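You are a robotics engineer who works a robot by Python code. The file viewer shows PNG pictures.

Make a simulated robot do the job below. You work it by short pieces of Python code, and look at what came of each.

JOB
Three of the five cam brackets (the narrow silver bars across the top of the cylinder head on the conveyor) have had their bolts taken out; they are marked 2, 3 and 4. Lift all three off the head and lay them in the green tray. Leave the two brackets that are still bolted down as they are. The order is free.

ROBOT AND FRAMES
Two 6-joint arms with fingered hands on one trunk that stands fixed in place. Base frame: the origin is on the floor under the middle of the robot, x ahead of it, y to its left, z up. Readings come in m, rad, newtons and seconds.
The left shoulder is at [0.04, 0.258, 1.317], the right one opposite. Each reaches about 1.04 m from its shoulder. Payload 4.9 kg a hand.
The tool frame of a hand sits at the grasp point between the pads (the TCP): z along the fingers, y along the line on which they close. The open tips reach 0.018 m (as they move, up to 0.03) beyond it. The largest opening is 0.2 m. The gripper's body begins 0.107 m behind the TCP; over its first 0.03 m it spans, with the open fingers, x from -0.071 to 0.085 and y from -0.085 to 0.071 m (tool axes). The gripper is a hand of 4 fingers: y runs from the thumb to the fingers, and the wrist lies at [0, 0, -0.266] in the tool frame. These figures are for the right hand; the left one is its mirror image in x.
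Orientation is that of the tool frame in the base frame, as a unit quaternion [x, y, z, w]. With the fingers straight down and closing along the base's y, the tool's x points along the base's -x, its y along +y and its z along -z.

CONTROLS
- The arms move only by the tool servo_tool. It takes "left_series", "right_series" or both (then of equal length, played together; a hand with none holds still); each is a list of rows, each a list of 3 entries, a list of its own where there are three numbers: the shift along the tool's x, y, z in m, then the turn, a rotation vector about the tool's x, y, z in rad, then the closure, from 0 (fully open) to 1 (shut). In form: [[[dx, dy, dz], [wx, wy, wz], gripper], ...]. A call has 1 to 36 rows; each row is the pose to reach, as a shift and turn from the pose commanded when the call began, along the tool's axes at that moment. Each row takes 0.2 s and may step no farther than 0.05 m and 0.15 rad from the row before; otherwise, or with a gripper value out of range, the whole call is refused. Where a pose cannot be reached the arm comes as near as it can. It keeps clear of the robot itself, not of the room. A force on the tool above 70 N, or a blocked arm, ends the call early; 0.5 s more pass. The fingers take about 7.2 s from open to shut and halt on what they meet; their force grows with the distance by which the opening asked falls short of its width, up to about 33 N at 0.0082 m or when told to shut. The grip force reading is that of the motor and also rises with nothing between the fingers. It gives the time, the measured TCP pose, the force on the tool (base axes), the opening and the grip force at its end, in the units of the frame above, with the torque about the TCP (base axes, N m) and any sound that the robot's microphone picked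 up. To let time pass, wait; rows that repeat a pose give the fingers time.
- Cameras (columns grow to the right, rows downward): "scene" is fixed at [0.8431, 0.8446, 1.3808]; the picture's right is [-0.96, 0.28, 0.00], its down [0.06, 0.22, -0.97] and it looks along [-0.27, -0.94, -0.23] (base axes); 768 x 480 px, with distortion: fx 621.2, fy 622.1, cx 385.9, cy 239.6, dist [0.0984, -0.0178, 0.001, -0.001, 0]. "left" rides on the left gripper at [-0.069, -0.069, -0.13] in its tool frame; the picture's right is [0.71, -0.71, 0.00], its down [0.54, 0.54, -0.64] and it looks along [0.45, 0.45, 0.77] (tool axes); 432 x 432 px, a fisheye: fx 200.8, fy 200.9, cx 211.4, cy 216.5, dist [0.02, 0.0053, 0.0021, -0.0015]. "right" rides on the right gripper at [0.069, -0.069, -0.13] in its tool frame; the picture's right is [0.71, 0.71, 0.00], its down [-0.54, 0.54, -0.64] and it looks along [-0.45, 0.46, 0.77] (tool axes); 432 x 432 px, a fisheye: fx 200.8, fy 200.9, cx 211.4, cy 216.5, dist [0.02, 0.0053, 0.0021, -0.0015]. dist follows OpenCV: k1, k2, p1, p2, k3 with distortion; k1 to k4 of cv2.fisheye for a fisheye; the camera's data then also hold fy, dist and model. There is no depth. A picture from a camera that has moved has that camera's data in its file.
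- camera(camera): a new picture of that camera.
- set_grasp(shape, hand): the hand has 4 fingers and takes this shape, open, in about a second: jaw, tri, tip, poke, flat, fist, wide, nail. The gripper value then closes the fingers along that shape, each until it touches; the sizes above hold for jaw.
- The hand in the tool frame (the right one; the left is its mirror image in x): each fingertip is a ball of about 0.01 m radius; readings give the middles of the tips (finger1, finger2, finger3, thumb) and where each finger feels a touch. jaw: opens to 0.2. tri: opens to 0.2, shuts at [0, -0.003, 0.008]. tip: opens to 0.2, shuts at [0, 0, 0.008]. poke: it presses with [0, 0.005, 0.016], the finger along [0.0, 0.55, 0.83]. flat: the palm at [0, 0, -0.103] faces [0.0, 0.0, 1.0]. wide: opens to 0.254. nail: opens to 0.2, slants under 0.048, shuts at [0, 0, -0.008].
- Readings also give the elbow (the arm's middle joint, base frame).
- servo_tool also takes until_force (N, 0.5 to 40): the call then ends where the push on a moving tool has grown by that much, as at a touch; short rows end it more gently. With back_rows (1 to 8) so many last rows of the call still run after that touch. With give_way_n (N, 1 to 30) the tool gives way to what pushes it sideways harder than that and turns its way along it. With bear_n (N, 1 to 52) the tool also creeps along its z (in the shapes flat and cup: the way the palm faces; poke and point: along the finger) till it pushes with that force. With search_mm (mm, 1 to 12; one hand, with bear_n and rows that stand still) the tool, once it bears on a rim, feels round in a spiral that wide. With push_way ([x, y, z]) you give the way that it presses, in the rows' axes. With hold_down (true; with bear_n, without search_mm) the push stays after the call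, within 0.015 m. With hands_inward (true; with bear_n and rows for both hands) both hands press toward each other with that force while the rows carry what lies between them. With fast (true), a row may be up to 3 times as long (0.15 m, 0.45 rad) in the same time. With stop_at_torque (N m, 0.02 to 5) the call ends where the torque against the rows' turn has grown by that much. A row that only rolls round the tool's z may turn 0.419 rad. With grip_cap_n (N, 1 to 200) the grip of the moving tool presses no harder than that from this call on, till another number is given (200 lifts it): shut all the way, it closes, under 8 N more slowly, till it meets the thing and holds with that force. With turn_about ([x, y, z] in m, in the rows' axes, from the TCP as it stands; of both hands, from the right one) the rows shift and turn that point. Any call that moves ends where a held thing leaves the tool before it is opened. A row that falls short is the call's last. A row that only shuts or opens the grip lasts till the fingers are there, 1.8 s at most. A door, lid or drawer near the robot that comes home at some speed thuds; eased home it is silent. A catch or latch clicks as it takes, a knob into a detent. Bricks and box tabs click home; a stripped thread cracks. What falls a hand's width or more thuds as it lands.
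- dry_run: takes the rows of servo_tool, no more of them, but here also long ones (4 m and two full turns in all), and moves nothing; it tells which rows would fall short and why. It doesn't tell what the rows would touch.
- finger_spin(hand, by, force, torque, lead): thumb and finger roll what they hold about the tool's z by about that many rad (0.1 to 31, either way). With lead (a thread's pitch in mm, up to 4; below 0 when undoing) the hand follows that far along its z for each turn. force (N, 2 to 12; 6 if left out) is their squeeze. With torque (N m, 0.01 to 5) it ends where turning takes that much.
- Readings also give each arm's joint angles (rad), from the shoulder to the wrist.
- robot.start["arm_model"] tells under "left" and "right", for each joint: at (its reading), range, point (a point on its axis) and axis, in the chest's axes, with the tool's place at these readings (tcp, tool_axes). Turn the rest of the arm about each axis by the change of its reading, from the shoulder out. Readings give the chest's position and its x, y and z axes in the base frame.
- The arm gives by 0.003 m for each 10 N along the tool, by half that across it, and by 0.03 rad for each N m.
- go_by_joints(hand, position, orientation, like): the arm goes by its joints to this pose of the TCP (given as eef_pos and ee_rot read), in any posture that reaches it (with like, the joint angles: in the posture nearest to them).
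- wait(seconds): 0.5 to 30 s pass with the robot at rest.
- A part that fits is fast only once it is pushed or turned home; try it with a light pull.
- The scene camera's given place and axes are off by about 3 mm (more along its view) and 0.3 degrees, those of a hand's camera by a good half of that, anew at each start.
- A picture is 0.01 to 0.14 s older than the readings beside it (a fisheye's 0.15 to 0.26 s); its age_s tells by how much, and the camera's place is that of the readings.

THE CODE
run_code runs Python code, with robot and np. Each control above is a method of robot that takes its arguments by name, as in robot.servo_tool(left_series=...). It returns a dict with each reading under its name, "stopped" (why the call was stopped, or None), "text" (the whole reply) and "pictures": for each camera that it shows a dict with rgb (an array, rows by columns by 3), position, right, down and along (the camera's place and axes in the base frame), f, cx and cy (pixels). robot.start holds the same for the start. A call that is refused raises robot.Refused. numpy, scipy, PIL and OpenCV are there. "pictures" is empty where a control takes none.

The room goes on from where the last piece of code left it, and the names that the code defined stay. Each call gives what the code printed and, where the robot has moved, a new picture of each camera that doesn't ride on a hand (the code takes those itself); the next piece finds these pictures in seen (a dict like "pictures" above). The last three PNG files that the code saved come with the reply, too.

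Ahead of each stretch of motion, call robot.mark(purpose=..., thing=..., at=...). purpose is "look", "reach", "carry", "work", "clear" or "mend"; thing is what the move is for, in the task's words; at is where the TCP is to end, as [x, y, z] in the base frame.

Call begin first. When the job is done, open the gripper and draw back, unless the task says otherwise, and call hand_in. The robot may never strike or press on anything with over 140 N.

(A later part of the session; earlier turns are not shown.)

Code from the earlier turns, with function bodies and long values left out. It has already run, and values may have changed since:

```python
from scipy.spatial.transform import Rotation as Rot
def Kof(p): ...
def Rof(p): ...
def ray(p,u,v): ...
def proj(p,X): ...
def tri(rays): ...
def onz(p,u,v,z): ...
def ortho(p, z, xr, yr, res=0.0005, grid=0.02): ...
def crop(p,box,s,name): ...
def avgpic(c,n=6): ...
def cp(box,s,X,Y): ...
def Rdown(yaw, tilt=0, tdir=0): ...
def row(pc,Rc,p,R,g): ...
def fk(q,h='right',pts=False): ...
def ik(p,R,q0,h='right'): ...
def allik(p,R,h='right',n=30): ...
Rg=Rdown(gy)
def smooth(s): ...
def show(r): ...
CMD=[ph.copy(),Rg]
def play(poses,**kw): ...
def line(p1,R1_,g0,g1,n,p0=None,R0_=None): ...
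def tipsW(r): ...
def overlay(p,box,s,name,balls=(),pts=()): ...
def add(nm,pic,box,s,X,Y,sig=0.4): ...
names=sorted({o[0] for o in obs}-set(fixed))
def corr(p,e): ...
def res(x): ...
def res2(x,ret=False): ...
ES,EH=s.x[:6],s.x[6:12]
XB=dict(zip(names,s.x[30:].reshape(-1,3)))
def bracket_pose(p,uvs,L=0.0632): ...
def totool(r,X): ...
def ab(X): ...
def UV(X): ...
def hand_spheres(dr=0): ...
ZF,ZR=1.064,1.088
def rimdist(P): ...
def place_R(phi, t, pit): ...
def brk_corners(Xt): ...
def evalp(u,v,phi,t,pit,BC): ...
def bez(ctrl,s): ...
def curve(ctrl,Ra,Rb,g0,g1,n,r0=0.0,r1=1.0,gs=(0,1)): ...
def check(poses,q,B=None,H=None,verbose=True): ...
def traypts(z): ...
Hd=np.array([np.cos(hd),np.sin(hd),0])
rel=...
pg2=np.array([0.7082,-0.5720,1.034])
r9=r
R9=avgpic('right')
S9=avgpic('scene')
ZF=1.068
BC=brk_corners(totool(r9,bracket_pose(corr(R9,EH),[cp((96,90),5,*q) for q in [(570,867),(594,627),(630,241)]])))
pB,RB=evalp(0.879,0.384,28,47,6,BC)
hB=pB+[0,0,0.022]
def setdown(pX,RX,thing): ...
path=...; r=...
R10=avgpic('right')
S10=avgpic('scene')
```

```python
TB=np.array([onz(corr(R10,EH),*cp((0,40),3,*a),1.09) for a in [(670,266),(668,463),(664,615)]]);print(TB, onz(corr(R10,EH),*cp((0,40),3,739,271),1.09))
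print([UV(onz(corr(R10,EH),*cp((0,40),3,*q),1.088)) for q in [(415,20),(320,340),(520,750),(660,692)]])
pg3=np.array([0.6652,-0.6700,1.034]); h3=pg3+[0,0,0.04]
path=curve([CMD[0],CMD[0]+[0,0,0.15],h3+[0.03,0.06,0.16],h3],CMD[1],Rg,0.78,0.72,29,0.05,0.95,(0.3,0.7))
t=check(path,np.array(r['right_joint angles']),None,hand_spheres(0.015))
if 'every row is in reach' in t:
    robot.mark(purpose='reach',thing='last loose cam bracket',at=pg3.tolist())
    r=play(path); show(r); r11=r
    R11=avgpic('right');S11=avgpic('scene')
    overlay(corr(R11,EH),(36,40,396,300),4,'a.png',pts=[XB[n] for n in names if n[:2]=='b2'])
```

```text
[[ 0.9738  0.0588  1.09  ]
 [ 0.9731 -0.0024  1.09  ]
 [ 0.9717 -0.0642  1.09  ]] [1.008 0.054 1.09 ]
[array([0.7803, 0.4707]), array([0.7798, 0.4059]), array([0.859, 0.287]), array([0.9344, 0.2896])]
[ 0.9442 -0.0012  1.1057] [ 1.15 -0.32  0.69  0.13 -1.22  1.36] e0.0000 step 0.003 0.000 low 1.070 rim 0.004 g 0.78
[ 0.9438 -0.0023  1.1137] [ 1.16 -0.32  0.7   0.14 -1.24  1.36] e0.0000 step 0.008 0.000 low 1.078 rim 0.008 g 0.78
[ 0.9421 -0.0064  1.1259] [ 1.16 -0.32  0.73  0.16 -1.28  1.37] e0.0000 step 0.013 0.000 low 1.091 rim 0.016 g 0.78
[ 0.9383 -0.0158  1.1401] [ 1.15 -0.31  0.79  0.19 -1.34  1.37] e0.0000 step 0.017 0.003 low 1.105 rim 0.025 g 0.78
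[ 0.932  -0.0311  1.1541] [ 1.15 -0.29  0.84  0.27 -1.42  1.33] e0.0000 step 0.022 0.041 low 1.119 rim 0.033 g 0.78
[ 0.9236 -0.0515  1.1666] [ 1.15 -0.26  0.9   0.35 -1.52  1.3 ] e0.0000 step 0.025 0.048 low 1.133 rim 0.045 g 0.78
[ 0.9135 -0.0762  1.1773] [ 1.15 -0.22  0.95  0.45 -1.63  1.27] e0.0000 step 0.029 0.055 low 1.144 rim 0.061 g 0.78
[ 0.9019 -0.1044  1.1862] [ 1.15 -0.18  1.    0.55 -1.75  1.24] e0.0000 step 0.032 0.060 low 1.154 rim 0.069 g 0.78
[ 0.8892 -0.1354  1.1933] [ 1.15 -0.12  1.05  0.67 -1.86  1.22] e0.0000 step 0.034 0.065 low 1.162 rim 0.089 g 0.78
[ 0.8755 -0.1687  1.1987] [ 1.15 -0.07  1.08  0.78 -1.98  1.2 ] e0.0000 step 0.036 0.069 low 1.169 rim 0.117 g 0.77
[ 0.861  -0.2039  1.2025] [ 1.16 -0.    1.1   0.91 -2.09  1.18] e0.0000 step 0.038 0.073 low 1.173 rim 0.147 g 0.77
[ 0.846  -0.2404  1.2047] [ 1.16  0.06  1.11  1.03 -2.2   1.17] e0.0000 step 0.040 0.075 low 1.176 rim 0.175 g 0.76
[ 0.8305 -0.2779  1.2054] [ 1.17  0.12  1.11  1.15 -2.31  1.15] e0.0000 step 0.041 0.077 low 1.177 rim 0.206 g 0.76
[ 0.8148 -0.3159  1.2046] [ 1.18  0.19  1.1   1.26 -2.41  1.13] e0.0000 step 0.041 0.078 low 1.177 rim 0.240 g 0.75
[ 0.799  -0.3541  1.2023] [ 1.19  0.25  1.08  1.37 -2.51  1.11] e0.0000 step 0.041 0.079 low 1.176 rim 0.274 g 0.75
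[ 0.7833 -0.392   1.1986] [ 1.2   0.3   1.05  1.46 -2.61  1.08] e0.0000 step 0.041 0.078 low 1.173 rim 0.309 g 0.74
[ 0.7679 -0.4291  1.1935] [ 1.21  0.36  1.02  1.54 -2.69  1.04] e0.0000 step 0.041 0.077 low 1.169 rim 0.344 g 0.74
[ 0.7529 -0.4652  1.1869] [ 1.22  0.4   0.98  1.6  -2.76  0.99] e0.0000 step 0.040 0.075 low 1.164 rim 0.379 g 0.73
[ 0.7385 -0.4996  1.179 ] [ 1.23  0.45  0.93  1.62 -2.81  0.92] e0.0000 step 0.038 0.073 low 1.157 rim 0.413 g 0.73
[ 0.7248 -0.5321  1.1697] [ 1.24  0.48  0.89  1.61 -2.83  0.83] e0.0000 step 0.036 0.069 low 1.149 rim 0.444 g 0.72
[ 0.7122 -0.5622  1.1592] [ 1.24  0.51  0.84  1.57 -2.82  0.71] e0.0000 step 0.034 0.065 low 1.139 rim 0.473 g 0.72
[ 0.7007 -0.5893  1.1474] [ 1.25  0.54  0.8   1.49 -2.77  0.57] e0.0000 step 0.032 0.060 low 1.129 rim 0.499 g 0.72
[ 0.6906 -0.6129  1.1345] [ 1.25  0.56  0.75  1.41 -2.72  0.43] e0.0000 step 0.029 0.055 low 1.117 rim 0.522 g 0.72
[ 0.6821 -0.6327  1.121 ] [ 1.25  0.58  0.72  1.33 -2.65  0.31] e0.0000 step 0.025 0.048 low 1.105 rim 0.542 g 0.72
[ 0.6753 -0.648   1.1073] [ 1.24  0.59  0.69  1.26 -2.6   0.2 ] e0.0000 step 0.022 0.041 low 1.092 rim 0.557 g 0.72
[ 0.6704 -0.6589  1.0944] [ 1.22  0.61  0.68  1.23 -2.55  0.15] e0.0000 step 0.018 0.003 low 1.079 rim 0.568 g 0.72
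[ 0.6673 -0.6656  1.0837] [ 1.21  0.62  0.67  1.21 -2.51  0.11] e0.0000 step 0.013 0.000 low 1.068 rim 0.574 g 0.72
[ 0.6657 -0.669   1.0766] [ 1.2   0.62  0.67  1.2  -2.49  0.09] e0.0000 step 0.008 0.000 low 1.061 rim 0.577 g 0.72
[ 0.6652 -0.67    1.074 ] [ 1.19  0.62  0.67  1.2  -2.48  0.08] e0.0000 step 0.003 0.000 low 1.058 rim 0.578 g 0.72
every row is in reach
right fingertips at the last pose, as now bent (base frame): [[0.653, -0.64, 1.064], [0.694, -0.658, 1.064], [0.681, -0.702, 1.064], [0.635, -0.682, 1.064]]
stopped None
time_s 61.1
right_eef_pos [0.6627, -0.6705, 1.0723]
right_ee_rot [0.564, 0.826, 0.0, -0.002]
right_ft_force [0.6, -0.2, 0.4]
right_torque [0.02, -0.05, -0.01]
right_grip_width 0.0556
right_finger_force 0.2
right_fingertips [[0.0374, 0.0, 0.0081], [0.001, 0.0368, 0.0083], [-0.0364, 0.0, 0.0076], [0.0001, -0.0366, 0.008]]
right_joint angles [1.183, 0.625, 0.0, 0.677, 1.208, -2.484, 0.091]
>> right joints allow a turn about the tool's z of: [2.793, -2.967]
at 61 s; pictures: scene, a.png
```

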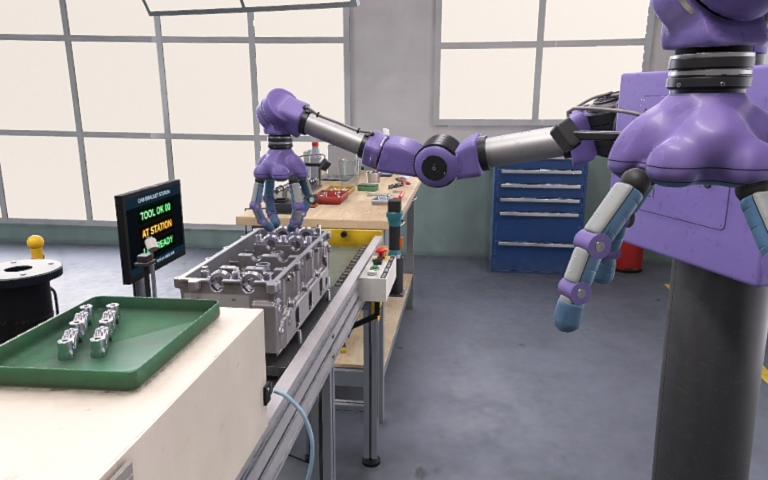

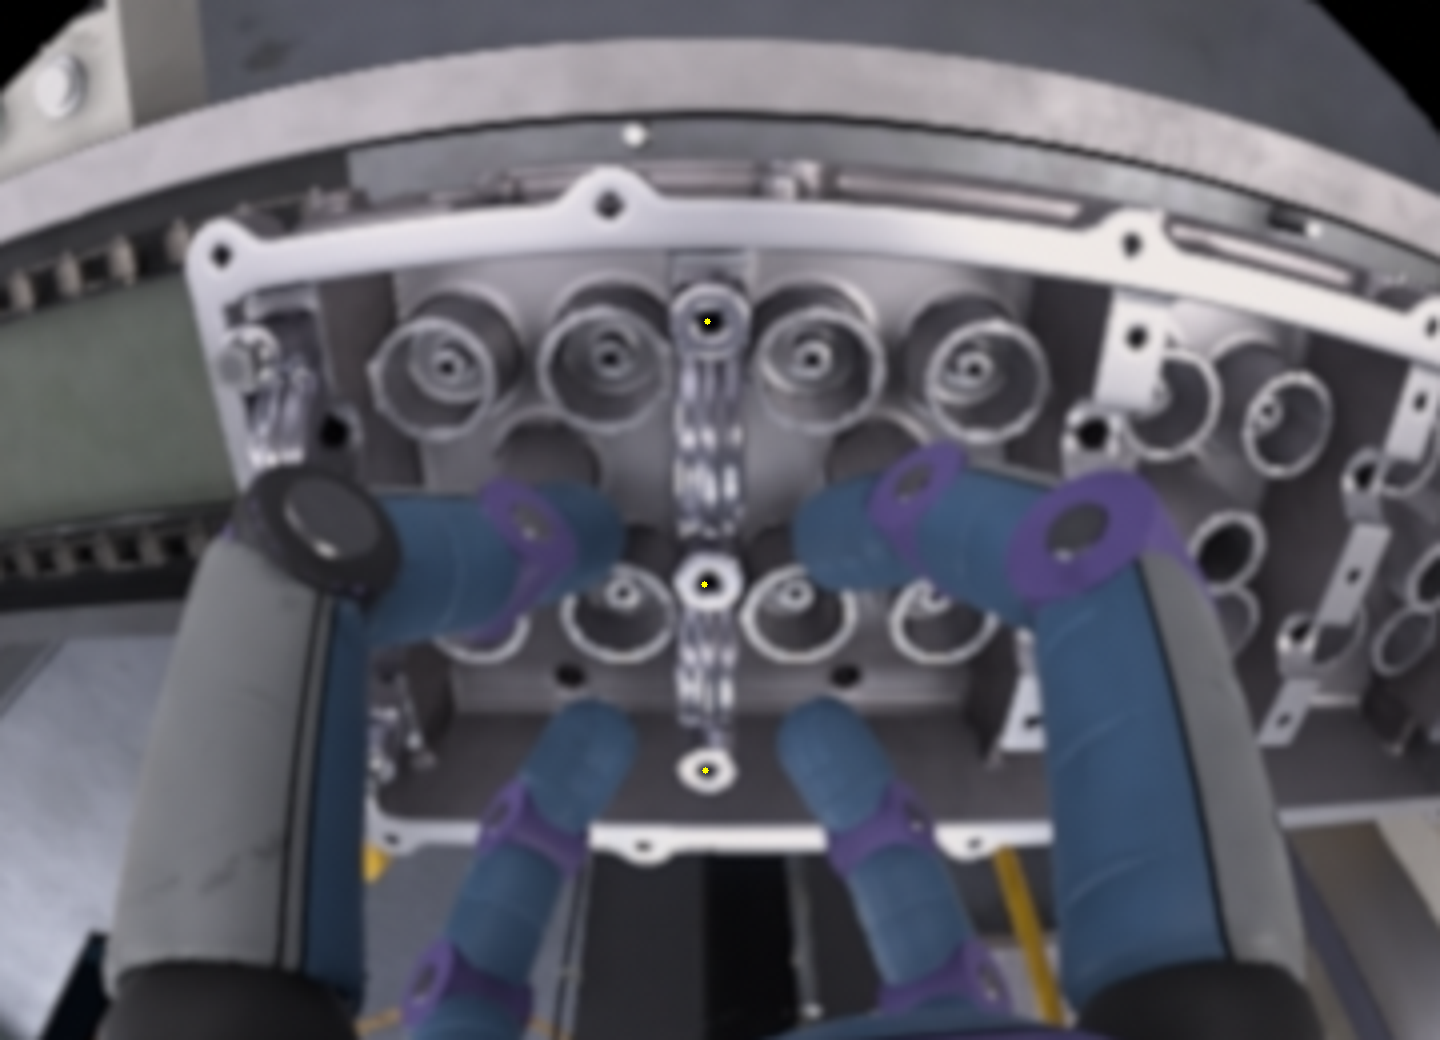

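```python
CMD[0]=np.array([0.6632,-0.6703,1.0728])
pg3=np.array([0.6652,-0.6708,1.0347])
robot.mark(purpose='reach',thing='last loose cam bracket',at=pg3.tolist())
r=play(line(pg3,Rg,0.72,0.72,8),until_force=8); show(r)
if not r['stopped']:
    r=play([(pg3,Rg,1.0)]*2,grip_cap_n=20); show(r)
    if 0.018<r['right_grip_width']<0.036 and r['right_finger_force']>15:
        robot.mark(purpose='carry',thing='last loose cam bracket',at=(pg3+[0,0,0.06]).tolist())
        r=play(line(pg3+[0,0,0.06],Rg,1,1,7)); show(r)
r12=r
R12=avgpic('right');S12=avgpic('scene')
overlay(R12,(96,90,336,290),5,'a.png'); overlay(corr(S12,ES),(220,180,340,280),10,'b.png')
TU=(0.780,0.964);TV=(0.289,0.529)
for a in [(0.852,0.381,28,40,5),(0.852,0.388,28,41,5),(0.853,0.392,28,42,6),(0.854,0.385,28,41,7),(0.853,0.385,32,40,6),(0.857,0.380,30,40,6)]: evalp(*a,BC)
```

```text
stopped None
time_s 63.3
right_eef_pos [0.6656, -0.6705, 1.0338]
right_ee_rot [0.564, 0.826, -0.001, -0.001]
right_ft_force [0.1, 0.0, 0.4]
right_torque [-0.03, -0.01, 0.0]
right_grip_width 0.0556
right_finger_force 0.2
right_fingertips [[0.0374, 0.0, 0.0081], [0.001, 0.0368, 0.0083], [-0.0364, 0.0, 0.0076], [0.0001, -0.0366, 0.008]]
right_joint angles [1.136, 0.621, 0.0, 0.656, 1.14, -2.361, 0.007]
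>> right joints allow a turn about the tool's z of: [2.967, -2.967]
stopped None
time_s 65.4
right_eef_pos [0.6655, -0.6707, 1.0335]
right_ee_rot [0.564, 0.826, -0.001, -0.001]
right_ft_force [0.1, 0.2, -0.3]
right_torque [-0.01, 0.02, -0.02]
right_grip_width 0.0254
right_finger_force 19.8
right_fingertips [[0.0181, 0.0046, 0.0048], [0.0035, 0.0155, 0.0066], [-0.0156, -0.0048, 0.005], [-0.0007, -0.019, 0.0061]]
right_joint angles [1.134, 0.621, 0.0, 0.656, 1.141, -2.361, 0.007]
>> left_mean force: [-0.02, -0.13, 0.18]
>> right_mean force: [0.13, -0.1, -0.08]
>> right_touch: [[0.0132, 0.0, 0.0045], [-0.001, 0.0113, 0.0055], [-0.0122, 0.0002, 0.0048], [0.0036, -0.0144, 0.0069]]
>> right joints allow a turn about the tool's z of: [2.967, -2.967]
stopped None
time_s 67.3
right_eef_pos [0.6671, -0.6701, 1.0952]
right_ee_rot [0.564, 0.826, -0.001, -0.001]
right_ft_force [-0.2, 0.2, -0.8]
right_torque [-0.02, -0.04, -0.06]
right_grip_width 0.0253
right_finger_force 20.3
right_fingertips [[0.0183, 0.0036, 0.0044], [0.0035, 0.0155, 0.0066], [-0.0158, -0.004, 0.0056], [-0.0007, -0.019, 0.0061]]
right_joint angles [1.232, 0.62, 0.0, 0.653, 1.21, -2.524, 0.11]
>> right_touch: [[0.0136, -0.0016, 0.0052], [-0.0001, 0.0118, 0.0063], [-0.0122, 0.0007, 0.0057], [0.0034, -0.0148, 0.0053]]
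>> right joints allow a turn about the tool's z of: [2.793, -2.967]
(0.852, 0.381, 28, 40, 5) p [0.9333 0.008  1.0934] elbow 0.51 q2 -0.33 e 0.0000 rimclear 0.001 brk low 0.002 com 0.024 margins u 0.036 0.064 v 0.020
(0.852, 0.388, 28, 41, 5) p [0.9361 0.0145 1.0935] elbow 0.49 q2 -0.33 e 0.0000 rimclear 0.000 brk low 0.002 com 0.024 margins u 0.036 0.064 v 0.027
(0.853, 0.392, 28, 42, 6) p [0.9386 0.0177 1.0939] elbow 0.50 q2 -0.33 e 0.0000 rimclear 0.000 brk low 0.001 com 0.024 margins u 0.037 0.063 v 0.031
(0.854, 0.385, 28, 41, 7) p [0.9367 0.0109 1.0942] elbow 0.52 q2 -0.32 e 0.0000 rimclear 0.003 brk low 0.000 com 0.025 margins u 0.039 0.062 v 0.025
(0.853, 0.385, 32, 40, 6) p [0.9358 0.0113 1.0936] elbow 0.48 q2 -0.31 e 0.0000 rimclear 0.002 brk low 0.001 com 0.024 margins u 0.034 0.059 v 0.026
(0.857, 0.38, 30, 40, 6) p [0.9375 0.0051 1.0936] elbow 0.48 q2 -0.31 e 0.0000 rimclear 0.003 brk low 0.001 com 0.024 margins u 0.040 0.057 v 0.020
at 67 s; pictures: scene, a.png, b.png
```

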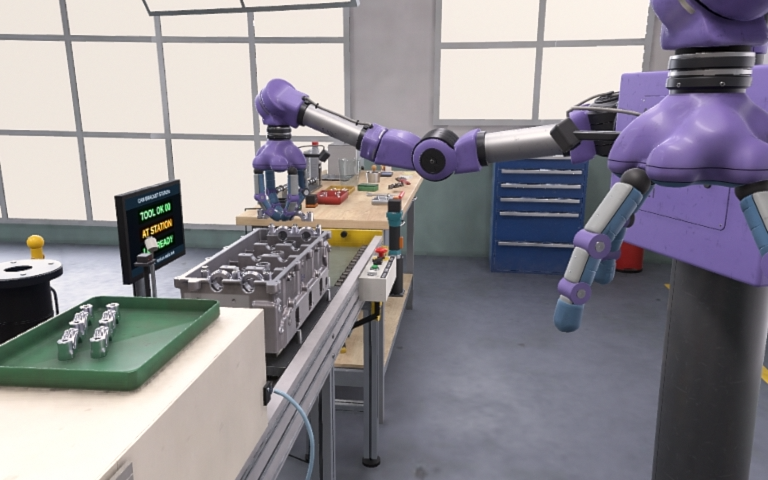

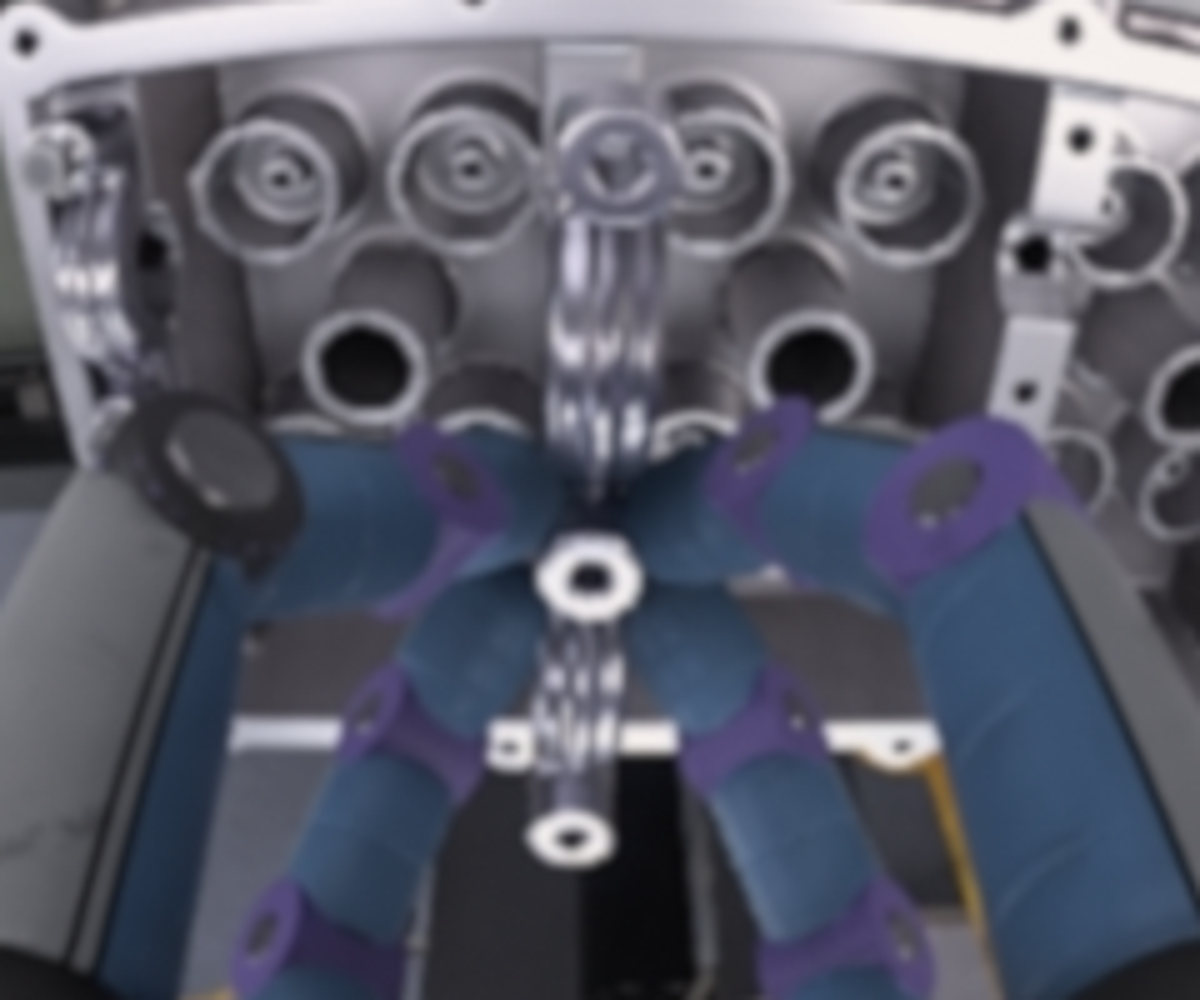

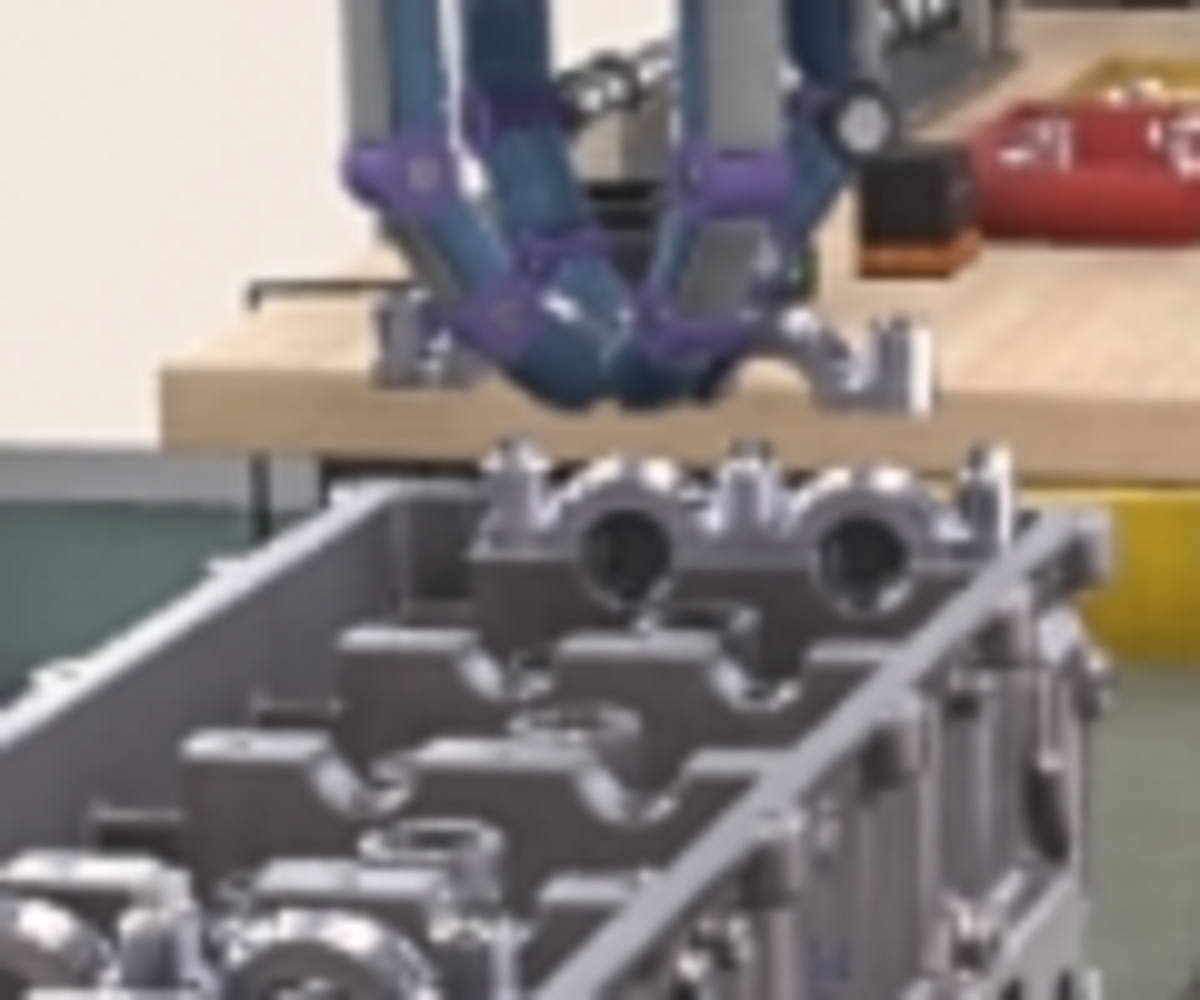

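```python
BC=brk_corners(totool(r12,bracket_pose(corr(R12,EH),[cp((96,90),5,*q) for q in [(571,838),(590,578),(619,166)]])));print(ab(BC))
pC,RC=evalp(0.859,0.373,30,39,6,BC)
def brkdist(W,T):
    ax=(T[0]-T[2]);ax/=np.linalg.norm(ax);lat=np.cross(ax,[0,0,1]);D=W-T[1]
    return np.sqrt(np.maximum(np.abs(D@ax)-0.072,0)**2+np.maximum(np.abs(D@lat)-0.008,0)**2+np.maximum(D[:,2]-0.001,0)**2)
relC=[(0.88,0.0015,0),(0.86,0.003,0),(0.84,0.0048,0.001),(0.82,0.0066,0.002),(0.80,0.0085,0.003),(0.78,0.0105,0.004),(0.78,0.012,0.005)]
for g,u,b in [(0.9,0,0)]+relC+[(0.78,0.02,0.008),(0.78,0.03,0.01)]:
    H=hand_spheres((0.9-g)*0.115);W=RC.apply(H[:,:3])+pC-Hd*b+[0,0,u]
    print(g,u,b,'floor %.4f rim %.4f brk2 %.4f'%((W[:,2]-H[:,3]).min()-ZF,(rimdist(W)-H[:,3]).min(),(brkdist(W,TB)-H[:,3]).min()))
CMD[0]=np.array([0.6660,-0.6705,1.0945]); CMD[1]=Rot.from_quat(r12['right_ee_rot'])
hC=pC+[0,0,0.022]
path=curve([CMD[0],CMD[0]+[0.02,0.03,0.07],hC+[-0.02,-0.06,0.13],hC],CMD[1],RC,1,1,26,0.02,0.96)
t=check(path,np.array(r['right_joint angles']),BC)
```

```text
[[-0.0647 -0.0106 -0.0048]
 [-0.0648 -0.0106  0.0162]
 [-0.0654  0.0054 -0.0048]
 [-0.0656  0.0054  0.0162]
 [ 0.0792 -0.0035 -0.0036]
 [ 0.079  -0.0035  0.0174]
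 [ 0.0784  0.0125 -0.0036]
 [ 0.0782  0.0125  0.0174]]
(0.859, 0.373, 30, 39, 6) p [ 0.9365 -0.0021  1.0939] elbow 0.47 q2 -0.30 e 0.0000 rimclear 0.006 brk low 0.000 com 0.022 margins u 0.035 0.060 v 0.023
0.9 0 0 floor 0.0005 rim 0.0057 brk2 0.0033
0.88 0.0015 0 floor 0.0008 rim 0.0060 brk2 0.0035
0.86 0.003 0 floor 0.0011 rim 0.0064 brk2 0.0042
0.84 0.0048 0.001 floor 0.0017 rim 0.0061 brk2 0.0060
0.82 0.0066 0.002 floor 0.0023 rim 0.0055 brk2 0.0081
0.8 0.0085 0.003 floor 0.0030 rim 0.0051 brk2 0.0104
0.78 0.0105 0.004 floor 0.0039 rim 0.0050 brk2 0.0129
0.78 0.012 0.005 floor 0.0054 rim 0.0059 brk2 0.0147
0.78 0.02 0.008 floor 0.0134 rim 0.0123 brk2 0.0232
0.78 0.03 0.01 floor 0.0234 rim 0.0213 brk2 0.0333
[ 0.6669 -0.669   1.0973] [ 1.25  0.62  0.64  1.2  -2.52  0.11] e0.0000 step 0.003 0.000 low 1.080 rim 0.583 g 1.00
[ 0.67   -0.6632  1.104 ] [ 1.26  0.61  0.64  1.21 -2.55  0.14] e0.0000 step 0.009 0.000 low 1.087 rim 0.577 g 1.00
[ 0.6753 -0.6518  1.1124] [ 1.26  0.59  0.66  1.25 -2.58  0.2 ] e0.0000 step 0.015 0.023 low 1.095 rim 0.565 g 1.00
[ 0.6828 -0.6351  1.1211] [ 1.26  0.58  0.69  1.31 -2.63  0.3 ] e0.0000 step 0.020 0.036 low 1.103 rim 0.548 g 1.00
[ 0.6921 -0.6136  1.1298] [ 1.25  0.56  0.73  1.38 -2.68  0.42] e0.0000 step 0.025 0.044 low 1.111 rim 0.526 g 1.00
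[ 0.7029 -0.5881  1.1383] [ 1.25  0.53  0.78  1.45 -2.73  0.55] e0.0000 step 0.029 0.052 low 1.119 rim 0.500 g 1.00
[ 0.7151 -0.5589  1.1464] [ 1.24  0.5   0.82  1.51 -2.76  0.68] e0.0000 step 0.033 0.058 low 1.126 rim 0.470 g 1.00
[ 0.7285 -0.5266  1.1541] [ 1.23  0.47  0.87  1.55 -2.78  0.8 ] e0.0000 step 0.036 0.064 low 1.133 rim 0.438 g 1.00
[ 0.7428 -0.4917  1.1611] [ 1.22  0.42  0.91  1.55 -2.76  0.9 ] e0.0000 step 0.038 0.068 low 1.140 rim 0.404 g 1.00
[ 0.7579 -0.4548  1.1674] [ 1.21  0.38  0.95  1.52 -2.72  0.97] e0.0000 step 0.040 0.072 low 1.146 rim 0.368 g 1.00
[ 0.7735 -0.4162  1.1729] [ 1.21  0.32  0.98  1.47 -2.65  1.03] e0.0000 step 0.042 0.075 low 1.152 rim 0.332 g 1.00
[ 0.7895 -0.3766  1.1775] [ 1.2   0.27  1.    1.39 -2.57  1.08] e0.0000 step 0.043 0.077 low 1.156 rim 0.294 g 1.00
[ 0.8057 -0.3364  1.1811] [ 1.2   0.21  1.02  1.3  -2.48  1.11] e0.0000 step 0.044 0.078 low 1.160 rim 0.256 g 1.00
[ 0.8219 -0.2961  1.1835] [ 1.2   0.14  1.02  1.19 -2.39  1.14] e0.0000 step 0.044 0.078 low 1.162 rim 0.218 g 1.00
[ 0.8378 -0.2561  1.1847] [ 1.2   0.08  1.02  1.08 -2.28  1.17] e0.0000 step 0.043 0.077 low 1.163 rim 0.183 g 1.00
[ 0.8533 -0.2172  1.1845] [ 1.2   0.02  1.    0.97 -2.18  1.19] e0.0000 step 0.042 0.075 low 1.162 rim 0.149 g 1.00
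[ 0.8681 -0.1796  1.1828] [ 1.2  -0.05  0.97  0.85 -2.06  1.21] e0.0000 step 0.040 0.072 low 1.160 rim 0.119 g 1.00
[ 0.8821 -0.1441  1.1795] [ 1.21 -0.1   0.93  0.74 -1.95  1.24] e0.0000 step 0.038 0.068 low 1.156 rim 0.091 g 1.00
[ 0.8951 -0.1111  1.1745] [ 1.22 -0.15  0.88  0.64 -1.84  1.26] e0.0000 step 0.036 0.064 low 1.151 rim 0.069 g 1.00
[ 0.9066 -0.0813  1.1676] [ 1.24 -0.2   0.81  0.54 -1.73  1.29] e0.0000 step 0.033 0.058 low 1.143 rim 0.057 g 1.00
[ 0.9166 -0.0555  1.159 ] [ 1.25 -0.23  0.75  0.46 -1.62  1.32] e0.0000 step 0.029 0.052 low 1.134 rim 0.047 g 1.00
[ 0.9247 -0.0343  1.1486] [ 1.27 -0.26  0.68  0.38 -1.52  1.35] e0.0000 step 0.025 0.044 low 1.123 rim 0.040 g 1.00
[ 0.9306 -0.0186  1.1373] [ 1.28 -0.28  0.61  0.33 -1.44  1.37] e0.0000 step 0.020 0.032 low 1.111 rim 0.036 g 1.00
[ 0.9342 -0.0085  1.1266] [ 1.3  -0.29  0.54  0.3  -1.37  1.36] e0.0000 step 0.015 0.000 low 1.101 rim 0.030 g 1.00
[ 0.936  -0.0035  1.1188] [ 1.32 -0.29  0.49  0.28 -1.33  1.35] e0.0000 step 0.009 0.000 low 1.093 rim 0.025 g 1.00
[ 0.9365 -0.0021  1.1159] [ 1.32 -0.3   0.48  0.28 -1.32  1.35] e0.0000 step 0.003 0.000 low 1.090 rim 0.023 g 1.00
every row is in reach
right fingertips at the last pose, as now bent (base frame): [[0.95, 0.009, 1.124], [0.951, -0.009, 1.12], [0.929, -0.009, 1.103], [0.928, 0.012, 1.105]]
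at 67 s; pictures: scene
```

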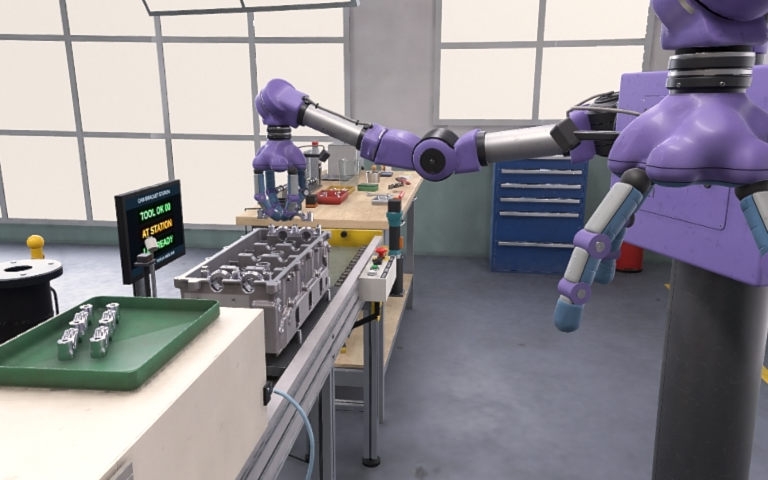

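```python
robot.mark(purpose='carry',thing='last loose cam bracket to the green tray',at=pC.tolist())
r=play(path); show(r); r13=r
R13=avgpic('right');S13=avgpic('scene')
overlay(corr(R13,EH),(0,40,360,360),3,'a.png',pts=list(TB)+traypts(ZR)); overlay(corr(S13,ES),(30,230,250,380),6,'b.png',tipsW(r),TB)
```

```text
stopped None
time_s 73.0
right_eef_pos [0.9366, -0.0015, 1.1169]
right_ee_rot [0.855, 0.395, 0.331, 0.063]
right_ft_force [-0.6, -0.1, -0.5]
right_torque [0.02, 0.02, 0.0]
right_grip_width 0.0258
right_finger_force 20.0
right_fingertips [[0.017, 0.0041, 0.0057], [0.0026, 0.017, 0.0063], [-0.0157, -0.0057, 0.0053], [-0.0007, -0.019, 0.0061]]
right_joint angles [1.312, -0.297, 0.0, 0.492, 0.276, -1.33, 1.353]
>> right_touch: [[0.0134, -0.0008, 0.0049], [-0.0008, 0.0117, 0.0057], [-0.0116, 0.0, 0.006], [0.0041, -0.0137, 0.0059]]
>> right joints allow a turn about the tool's z of: [1.571, -4.363]
at 73 s; pictures: scene, a.png, b.png
```

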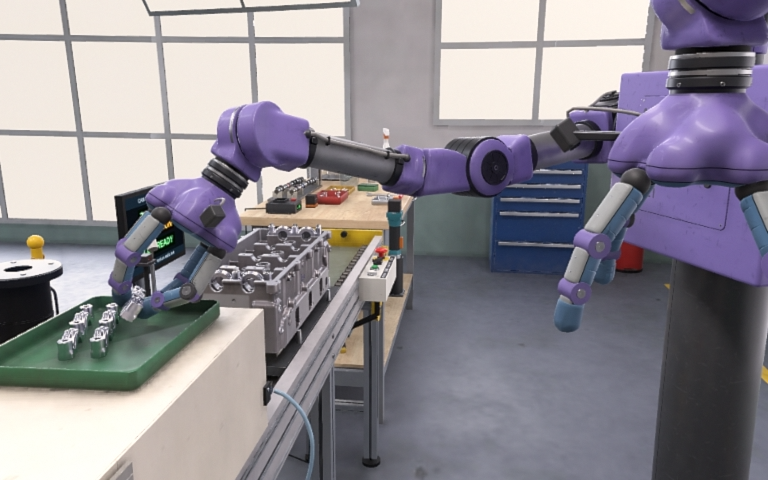

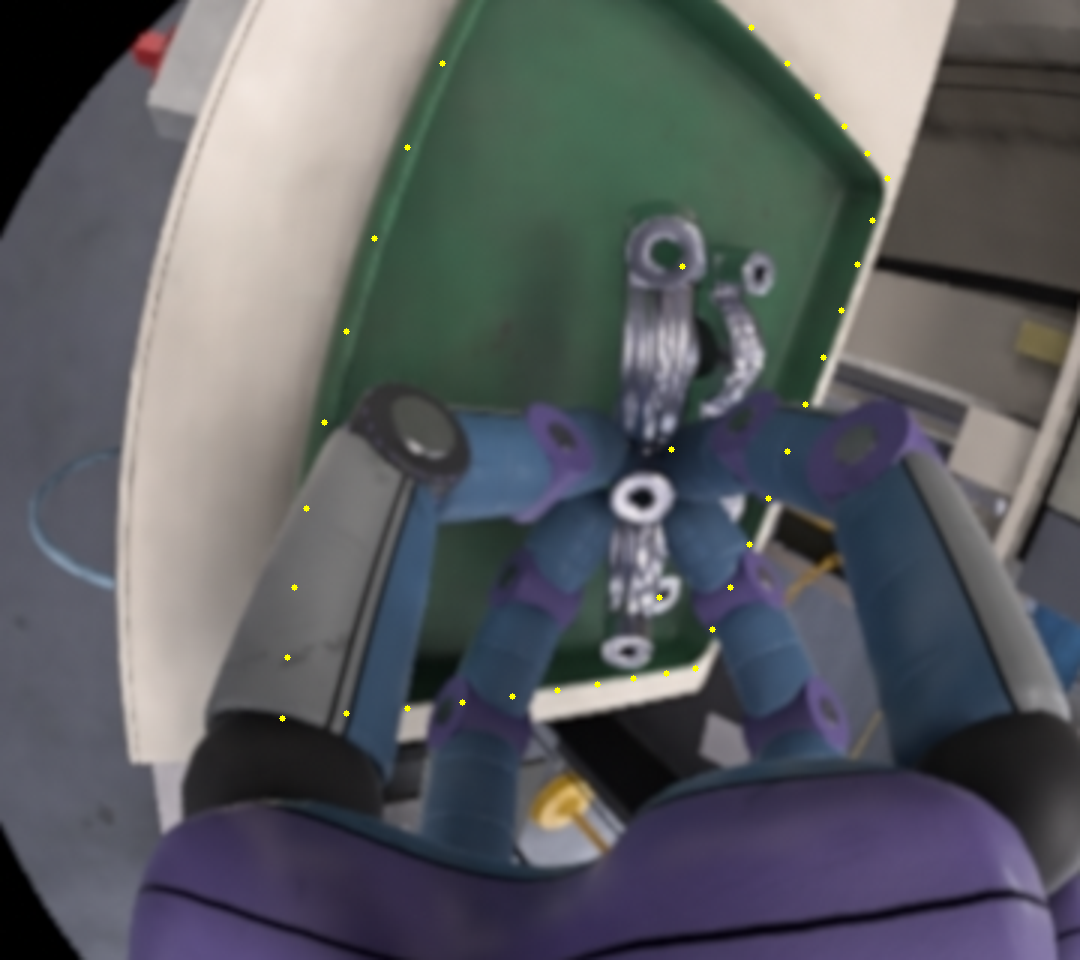

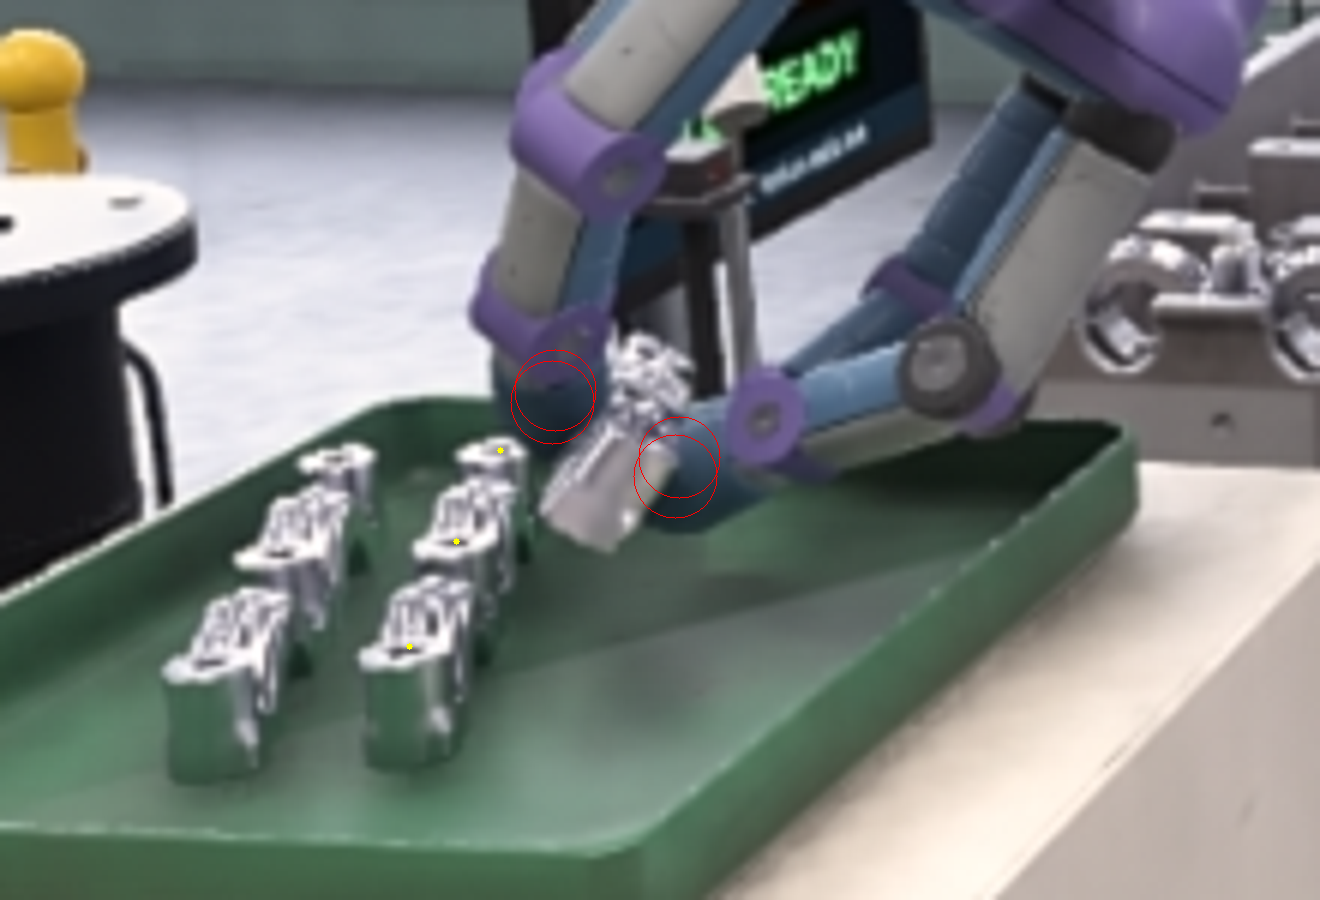

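```python
robot.mark(purpose='carry',thing='last loose cam bracket to the green tray',at=pC.tolist())
r=setdown(pC,RC,'')
z=r['right_eef_pos'][2]
if r['stopped'] and abs(z-pC[2])<0.004:
    p0_=np.array([pC[0],pC[1],z]); CMD[:]=[p0_.copy(),RC]
    path=[(p0_-Hd*b+[0,0,u*0.92],RC,g) for g,u,b in relC]
    robot.mark(purpose='clear',thing='last loose cam bracket in the green tray',at=path[-1][0].tolist())
    r=play(path); show(r)
R14=avgpic('right');S14=avgpic('scene')
overlay(corr(R14,EH),(0,40,360,360),3,'a.png'); overlay(corr(S14,ES),(30,230,250,380),6,'b.png')
```

```text
stopped stopped in row 10 (right hand): the force on the tool changed by as much as was asked; the commanded pose now lies on the row's line, as far along as the tool got
time_s 75.5
right_eef_pos [0.9355, -0.0023, 1.0924]
right_ee_rot [0.855, 0.394, 0.331, 0.065]
right_ft_force [0.3, -1.0, 0.2]
right_torque [-0.06, 0.0, 0.05]
right_grip_width 0.0257
right_finger_force 19.8
right_fingertips [[0.017, 0.0041, 0.0057], [0.0026, 0.017, 0.0063], [-0.0163, -0.0042, 0.0061], [-0.0007, -0.019, 0.0061]]
right_joint angles [1.279, -0.297, 0.0, 0.496, 0.255, -1.295, 1.339]
>> right_touch: [[0.0131, -0.0014, 0.0054], [-0.0002, 0.0119, 0.0062], [-0.0125, -0.0002, 0.006], [0.004, -0.0141, 0.0065]]
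>> right joints allow a turn about the tool's z of: [1.571, -4.363]
>> stopped in row 10 (right hand): the force on the tool changed by as much as was asked; the commanded pose now lies on the row's line, as far along as the tool got
stopped None
time_s 77.2
right_eef_pos [0.9316, -0.0016, 1.1046]
right_ee_rot [0.855, 0.393, 0.332, 0.064]
right_ft_force [0.5, 0.3, -0.3]
right_torque [0.02, 0.05, 0.04]
right_grip_width 0.0444
right_finger_force 0.0
right_fingertips [[0.032, -0.0003, 0.0083], [-0.0007, 0.0324, 0.0072], [-0.032, 0.0, 0.007], [0.0004, -0.0318, 0.008]]
right_joint angles [1.262, -0.302, 0.0, 0.555, 0.269, -1.347, 1.353]
>> right joints allow a turn about the tool's z of: [1.571, -4.363]
at 77 s; pictures: scene, a.png, b.png
```

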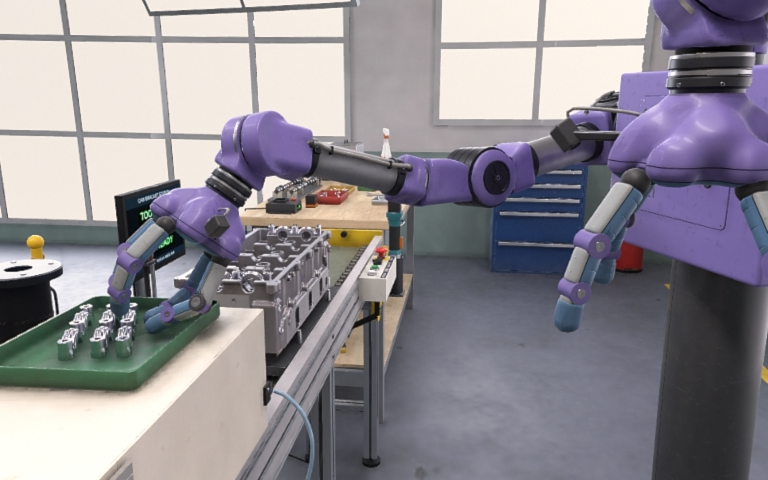

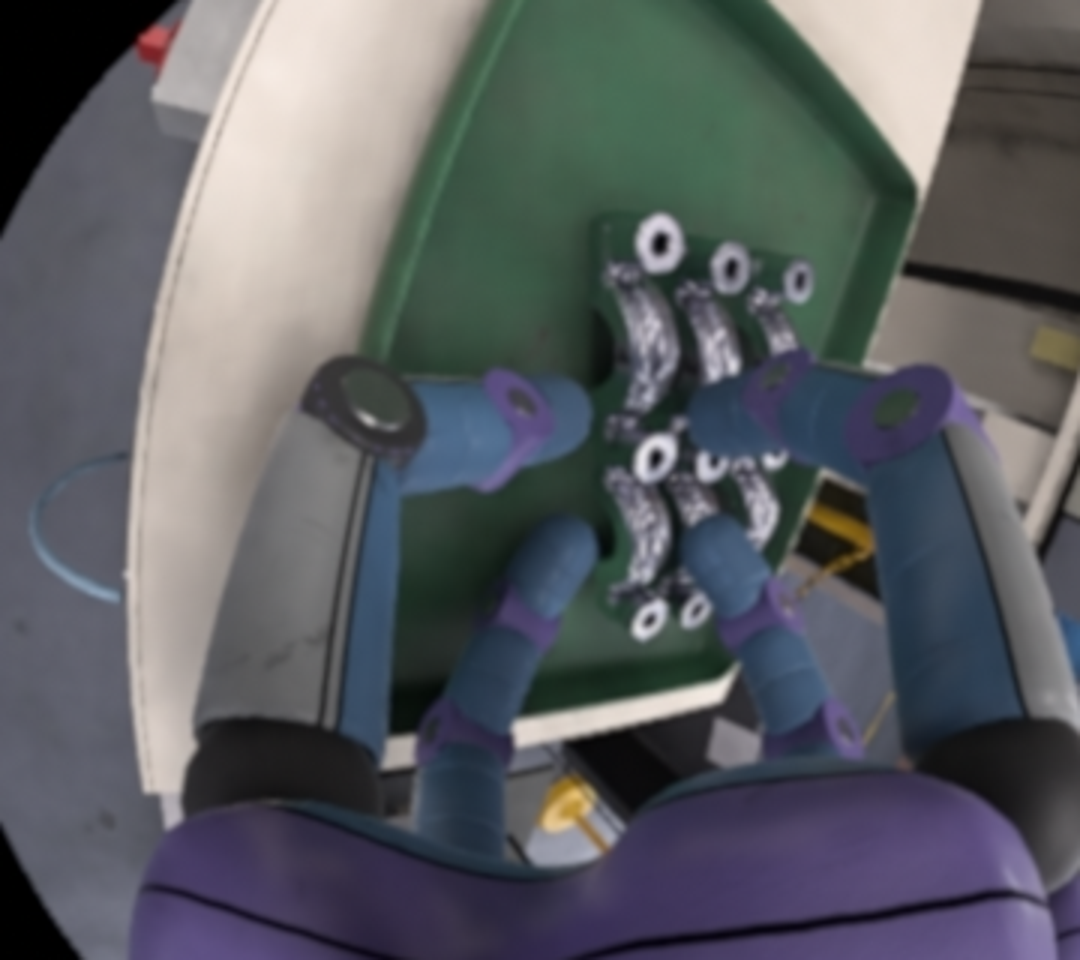

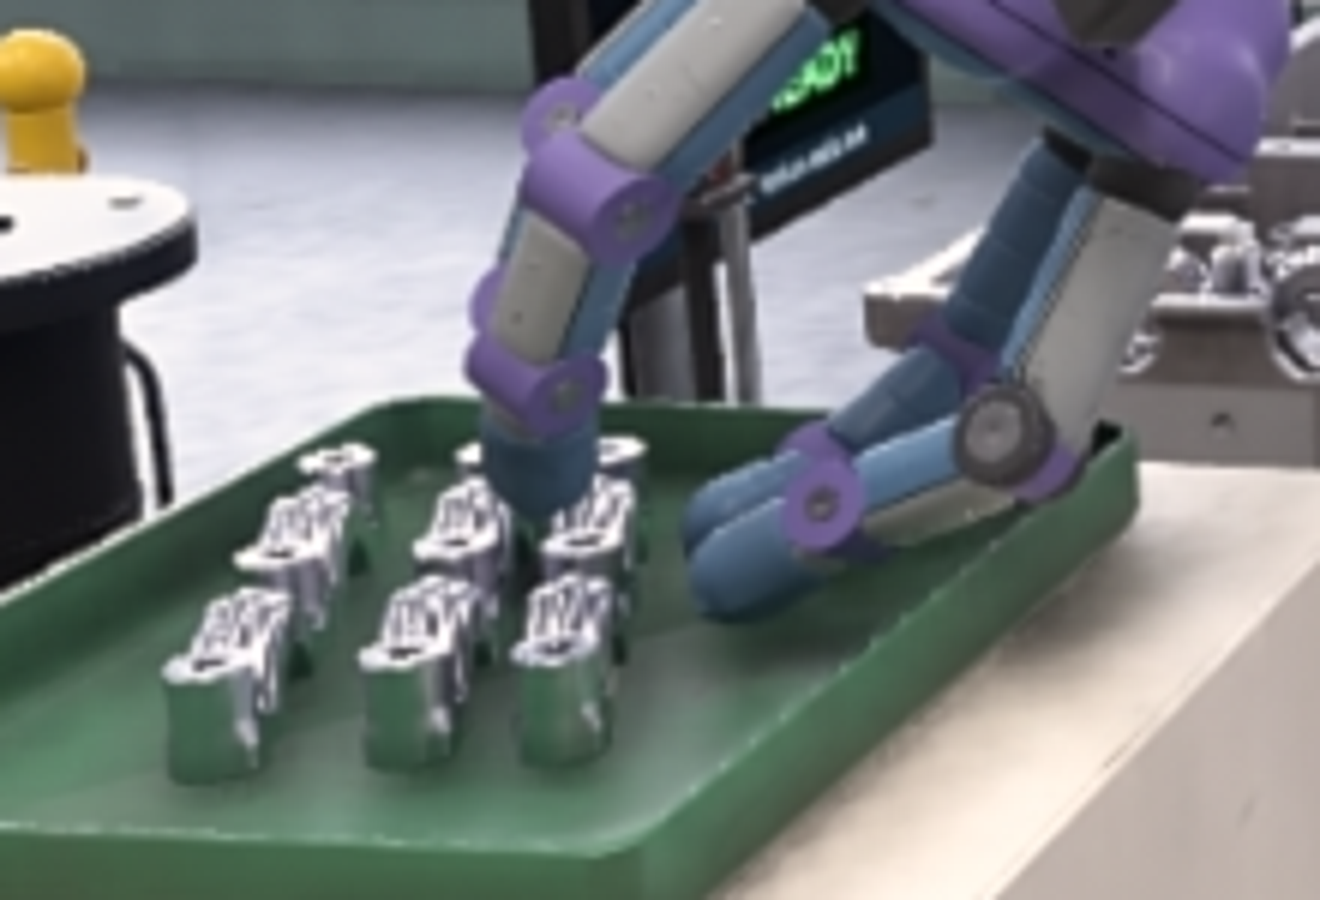

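```python
pe=np.array([0.82,-0.15,1.28])
n=30; path=[]
for i in range(1,n+1):
    x=1-(1-i/n)**1.6
    path.append((bez([CMD[0],CMD[0]+[-0.005,0,0.04],CMD[0]+[-0.02,-0.01,0.15],pe],x),RC,float(0.78*(1-np.clip((i-2)/(n-2),0,1)))))
t=check(path,np.array(r['right_joint angles']),verbose=False)
if 'every row is in reach' in t:
    robot.mark(purpose='clear',thing='green tray with the three cam brackets',at=pe.tolist())
    r=play(path); show(r)
R15=avgpic('right');S15=avgpic('scene')
overlay(R15,(0,0,432,432),2,'a.png'); overlay(S15,(0,200,400,400),3,'b.png')
```

```text
every row is in reach
right fingertips at the last pose, as now bent (base frame): [[0.839, -0.126, 1.291], [0.844, -0.17, 1.286], [0.809, -0.171, 1.258], [0.804, -0.127, 1.262]]
stopped None
time_s 83.5
right_eef_pos [0.8202, -0.1479, 1.2813]
right_ee_rot [0.855, 0.393, 0.333, 0.064]
right_ft_force [0.5, 0.2, -0.1]
right_torque [-0.02, -0.02, -0.01]
right_grip_width 0.1992
right_finger_force 0.0
right_fingertips [[0.1098, 0.0002, 0.0078], [0.0001, 0.1099, 0.0077], [-0.1105, 0.0001, 0.0082], [-0.0004, -0.1098, 0.0076]]
right_joint angles [1.131, -0.141, 0.0, 1.358, 0.848, -2.271, 1.651]
>> right joints allow a turn about the tool's z of: [1.222, -4.538]
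at 84 s; pictures: scene, a.png, b.png
```

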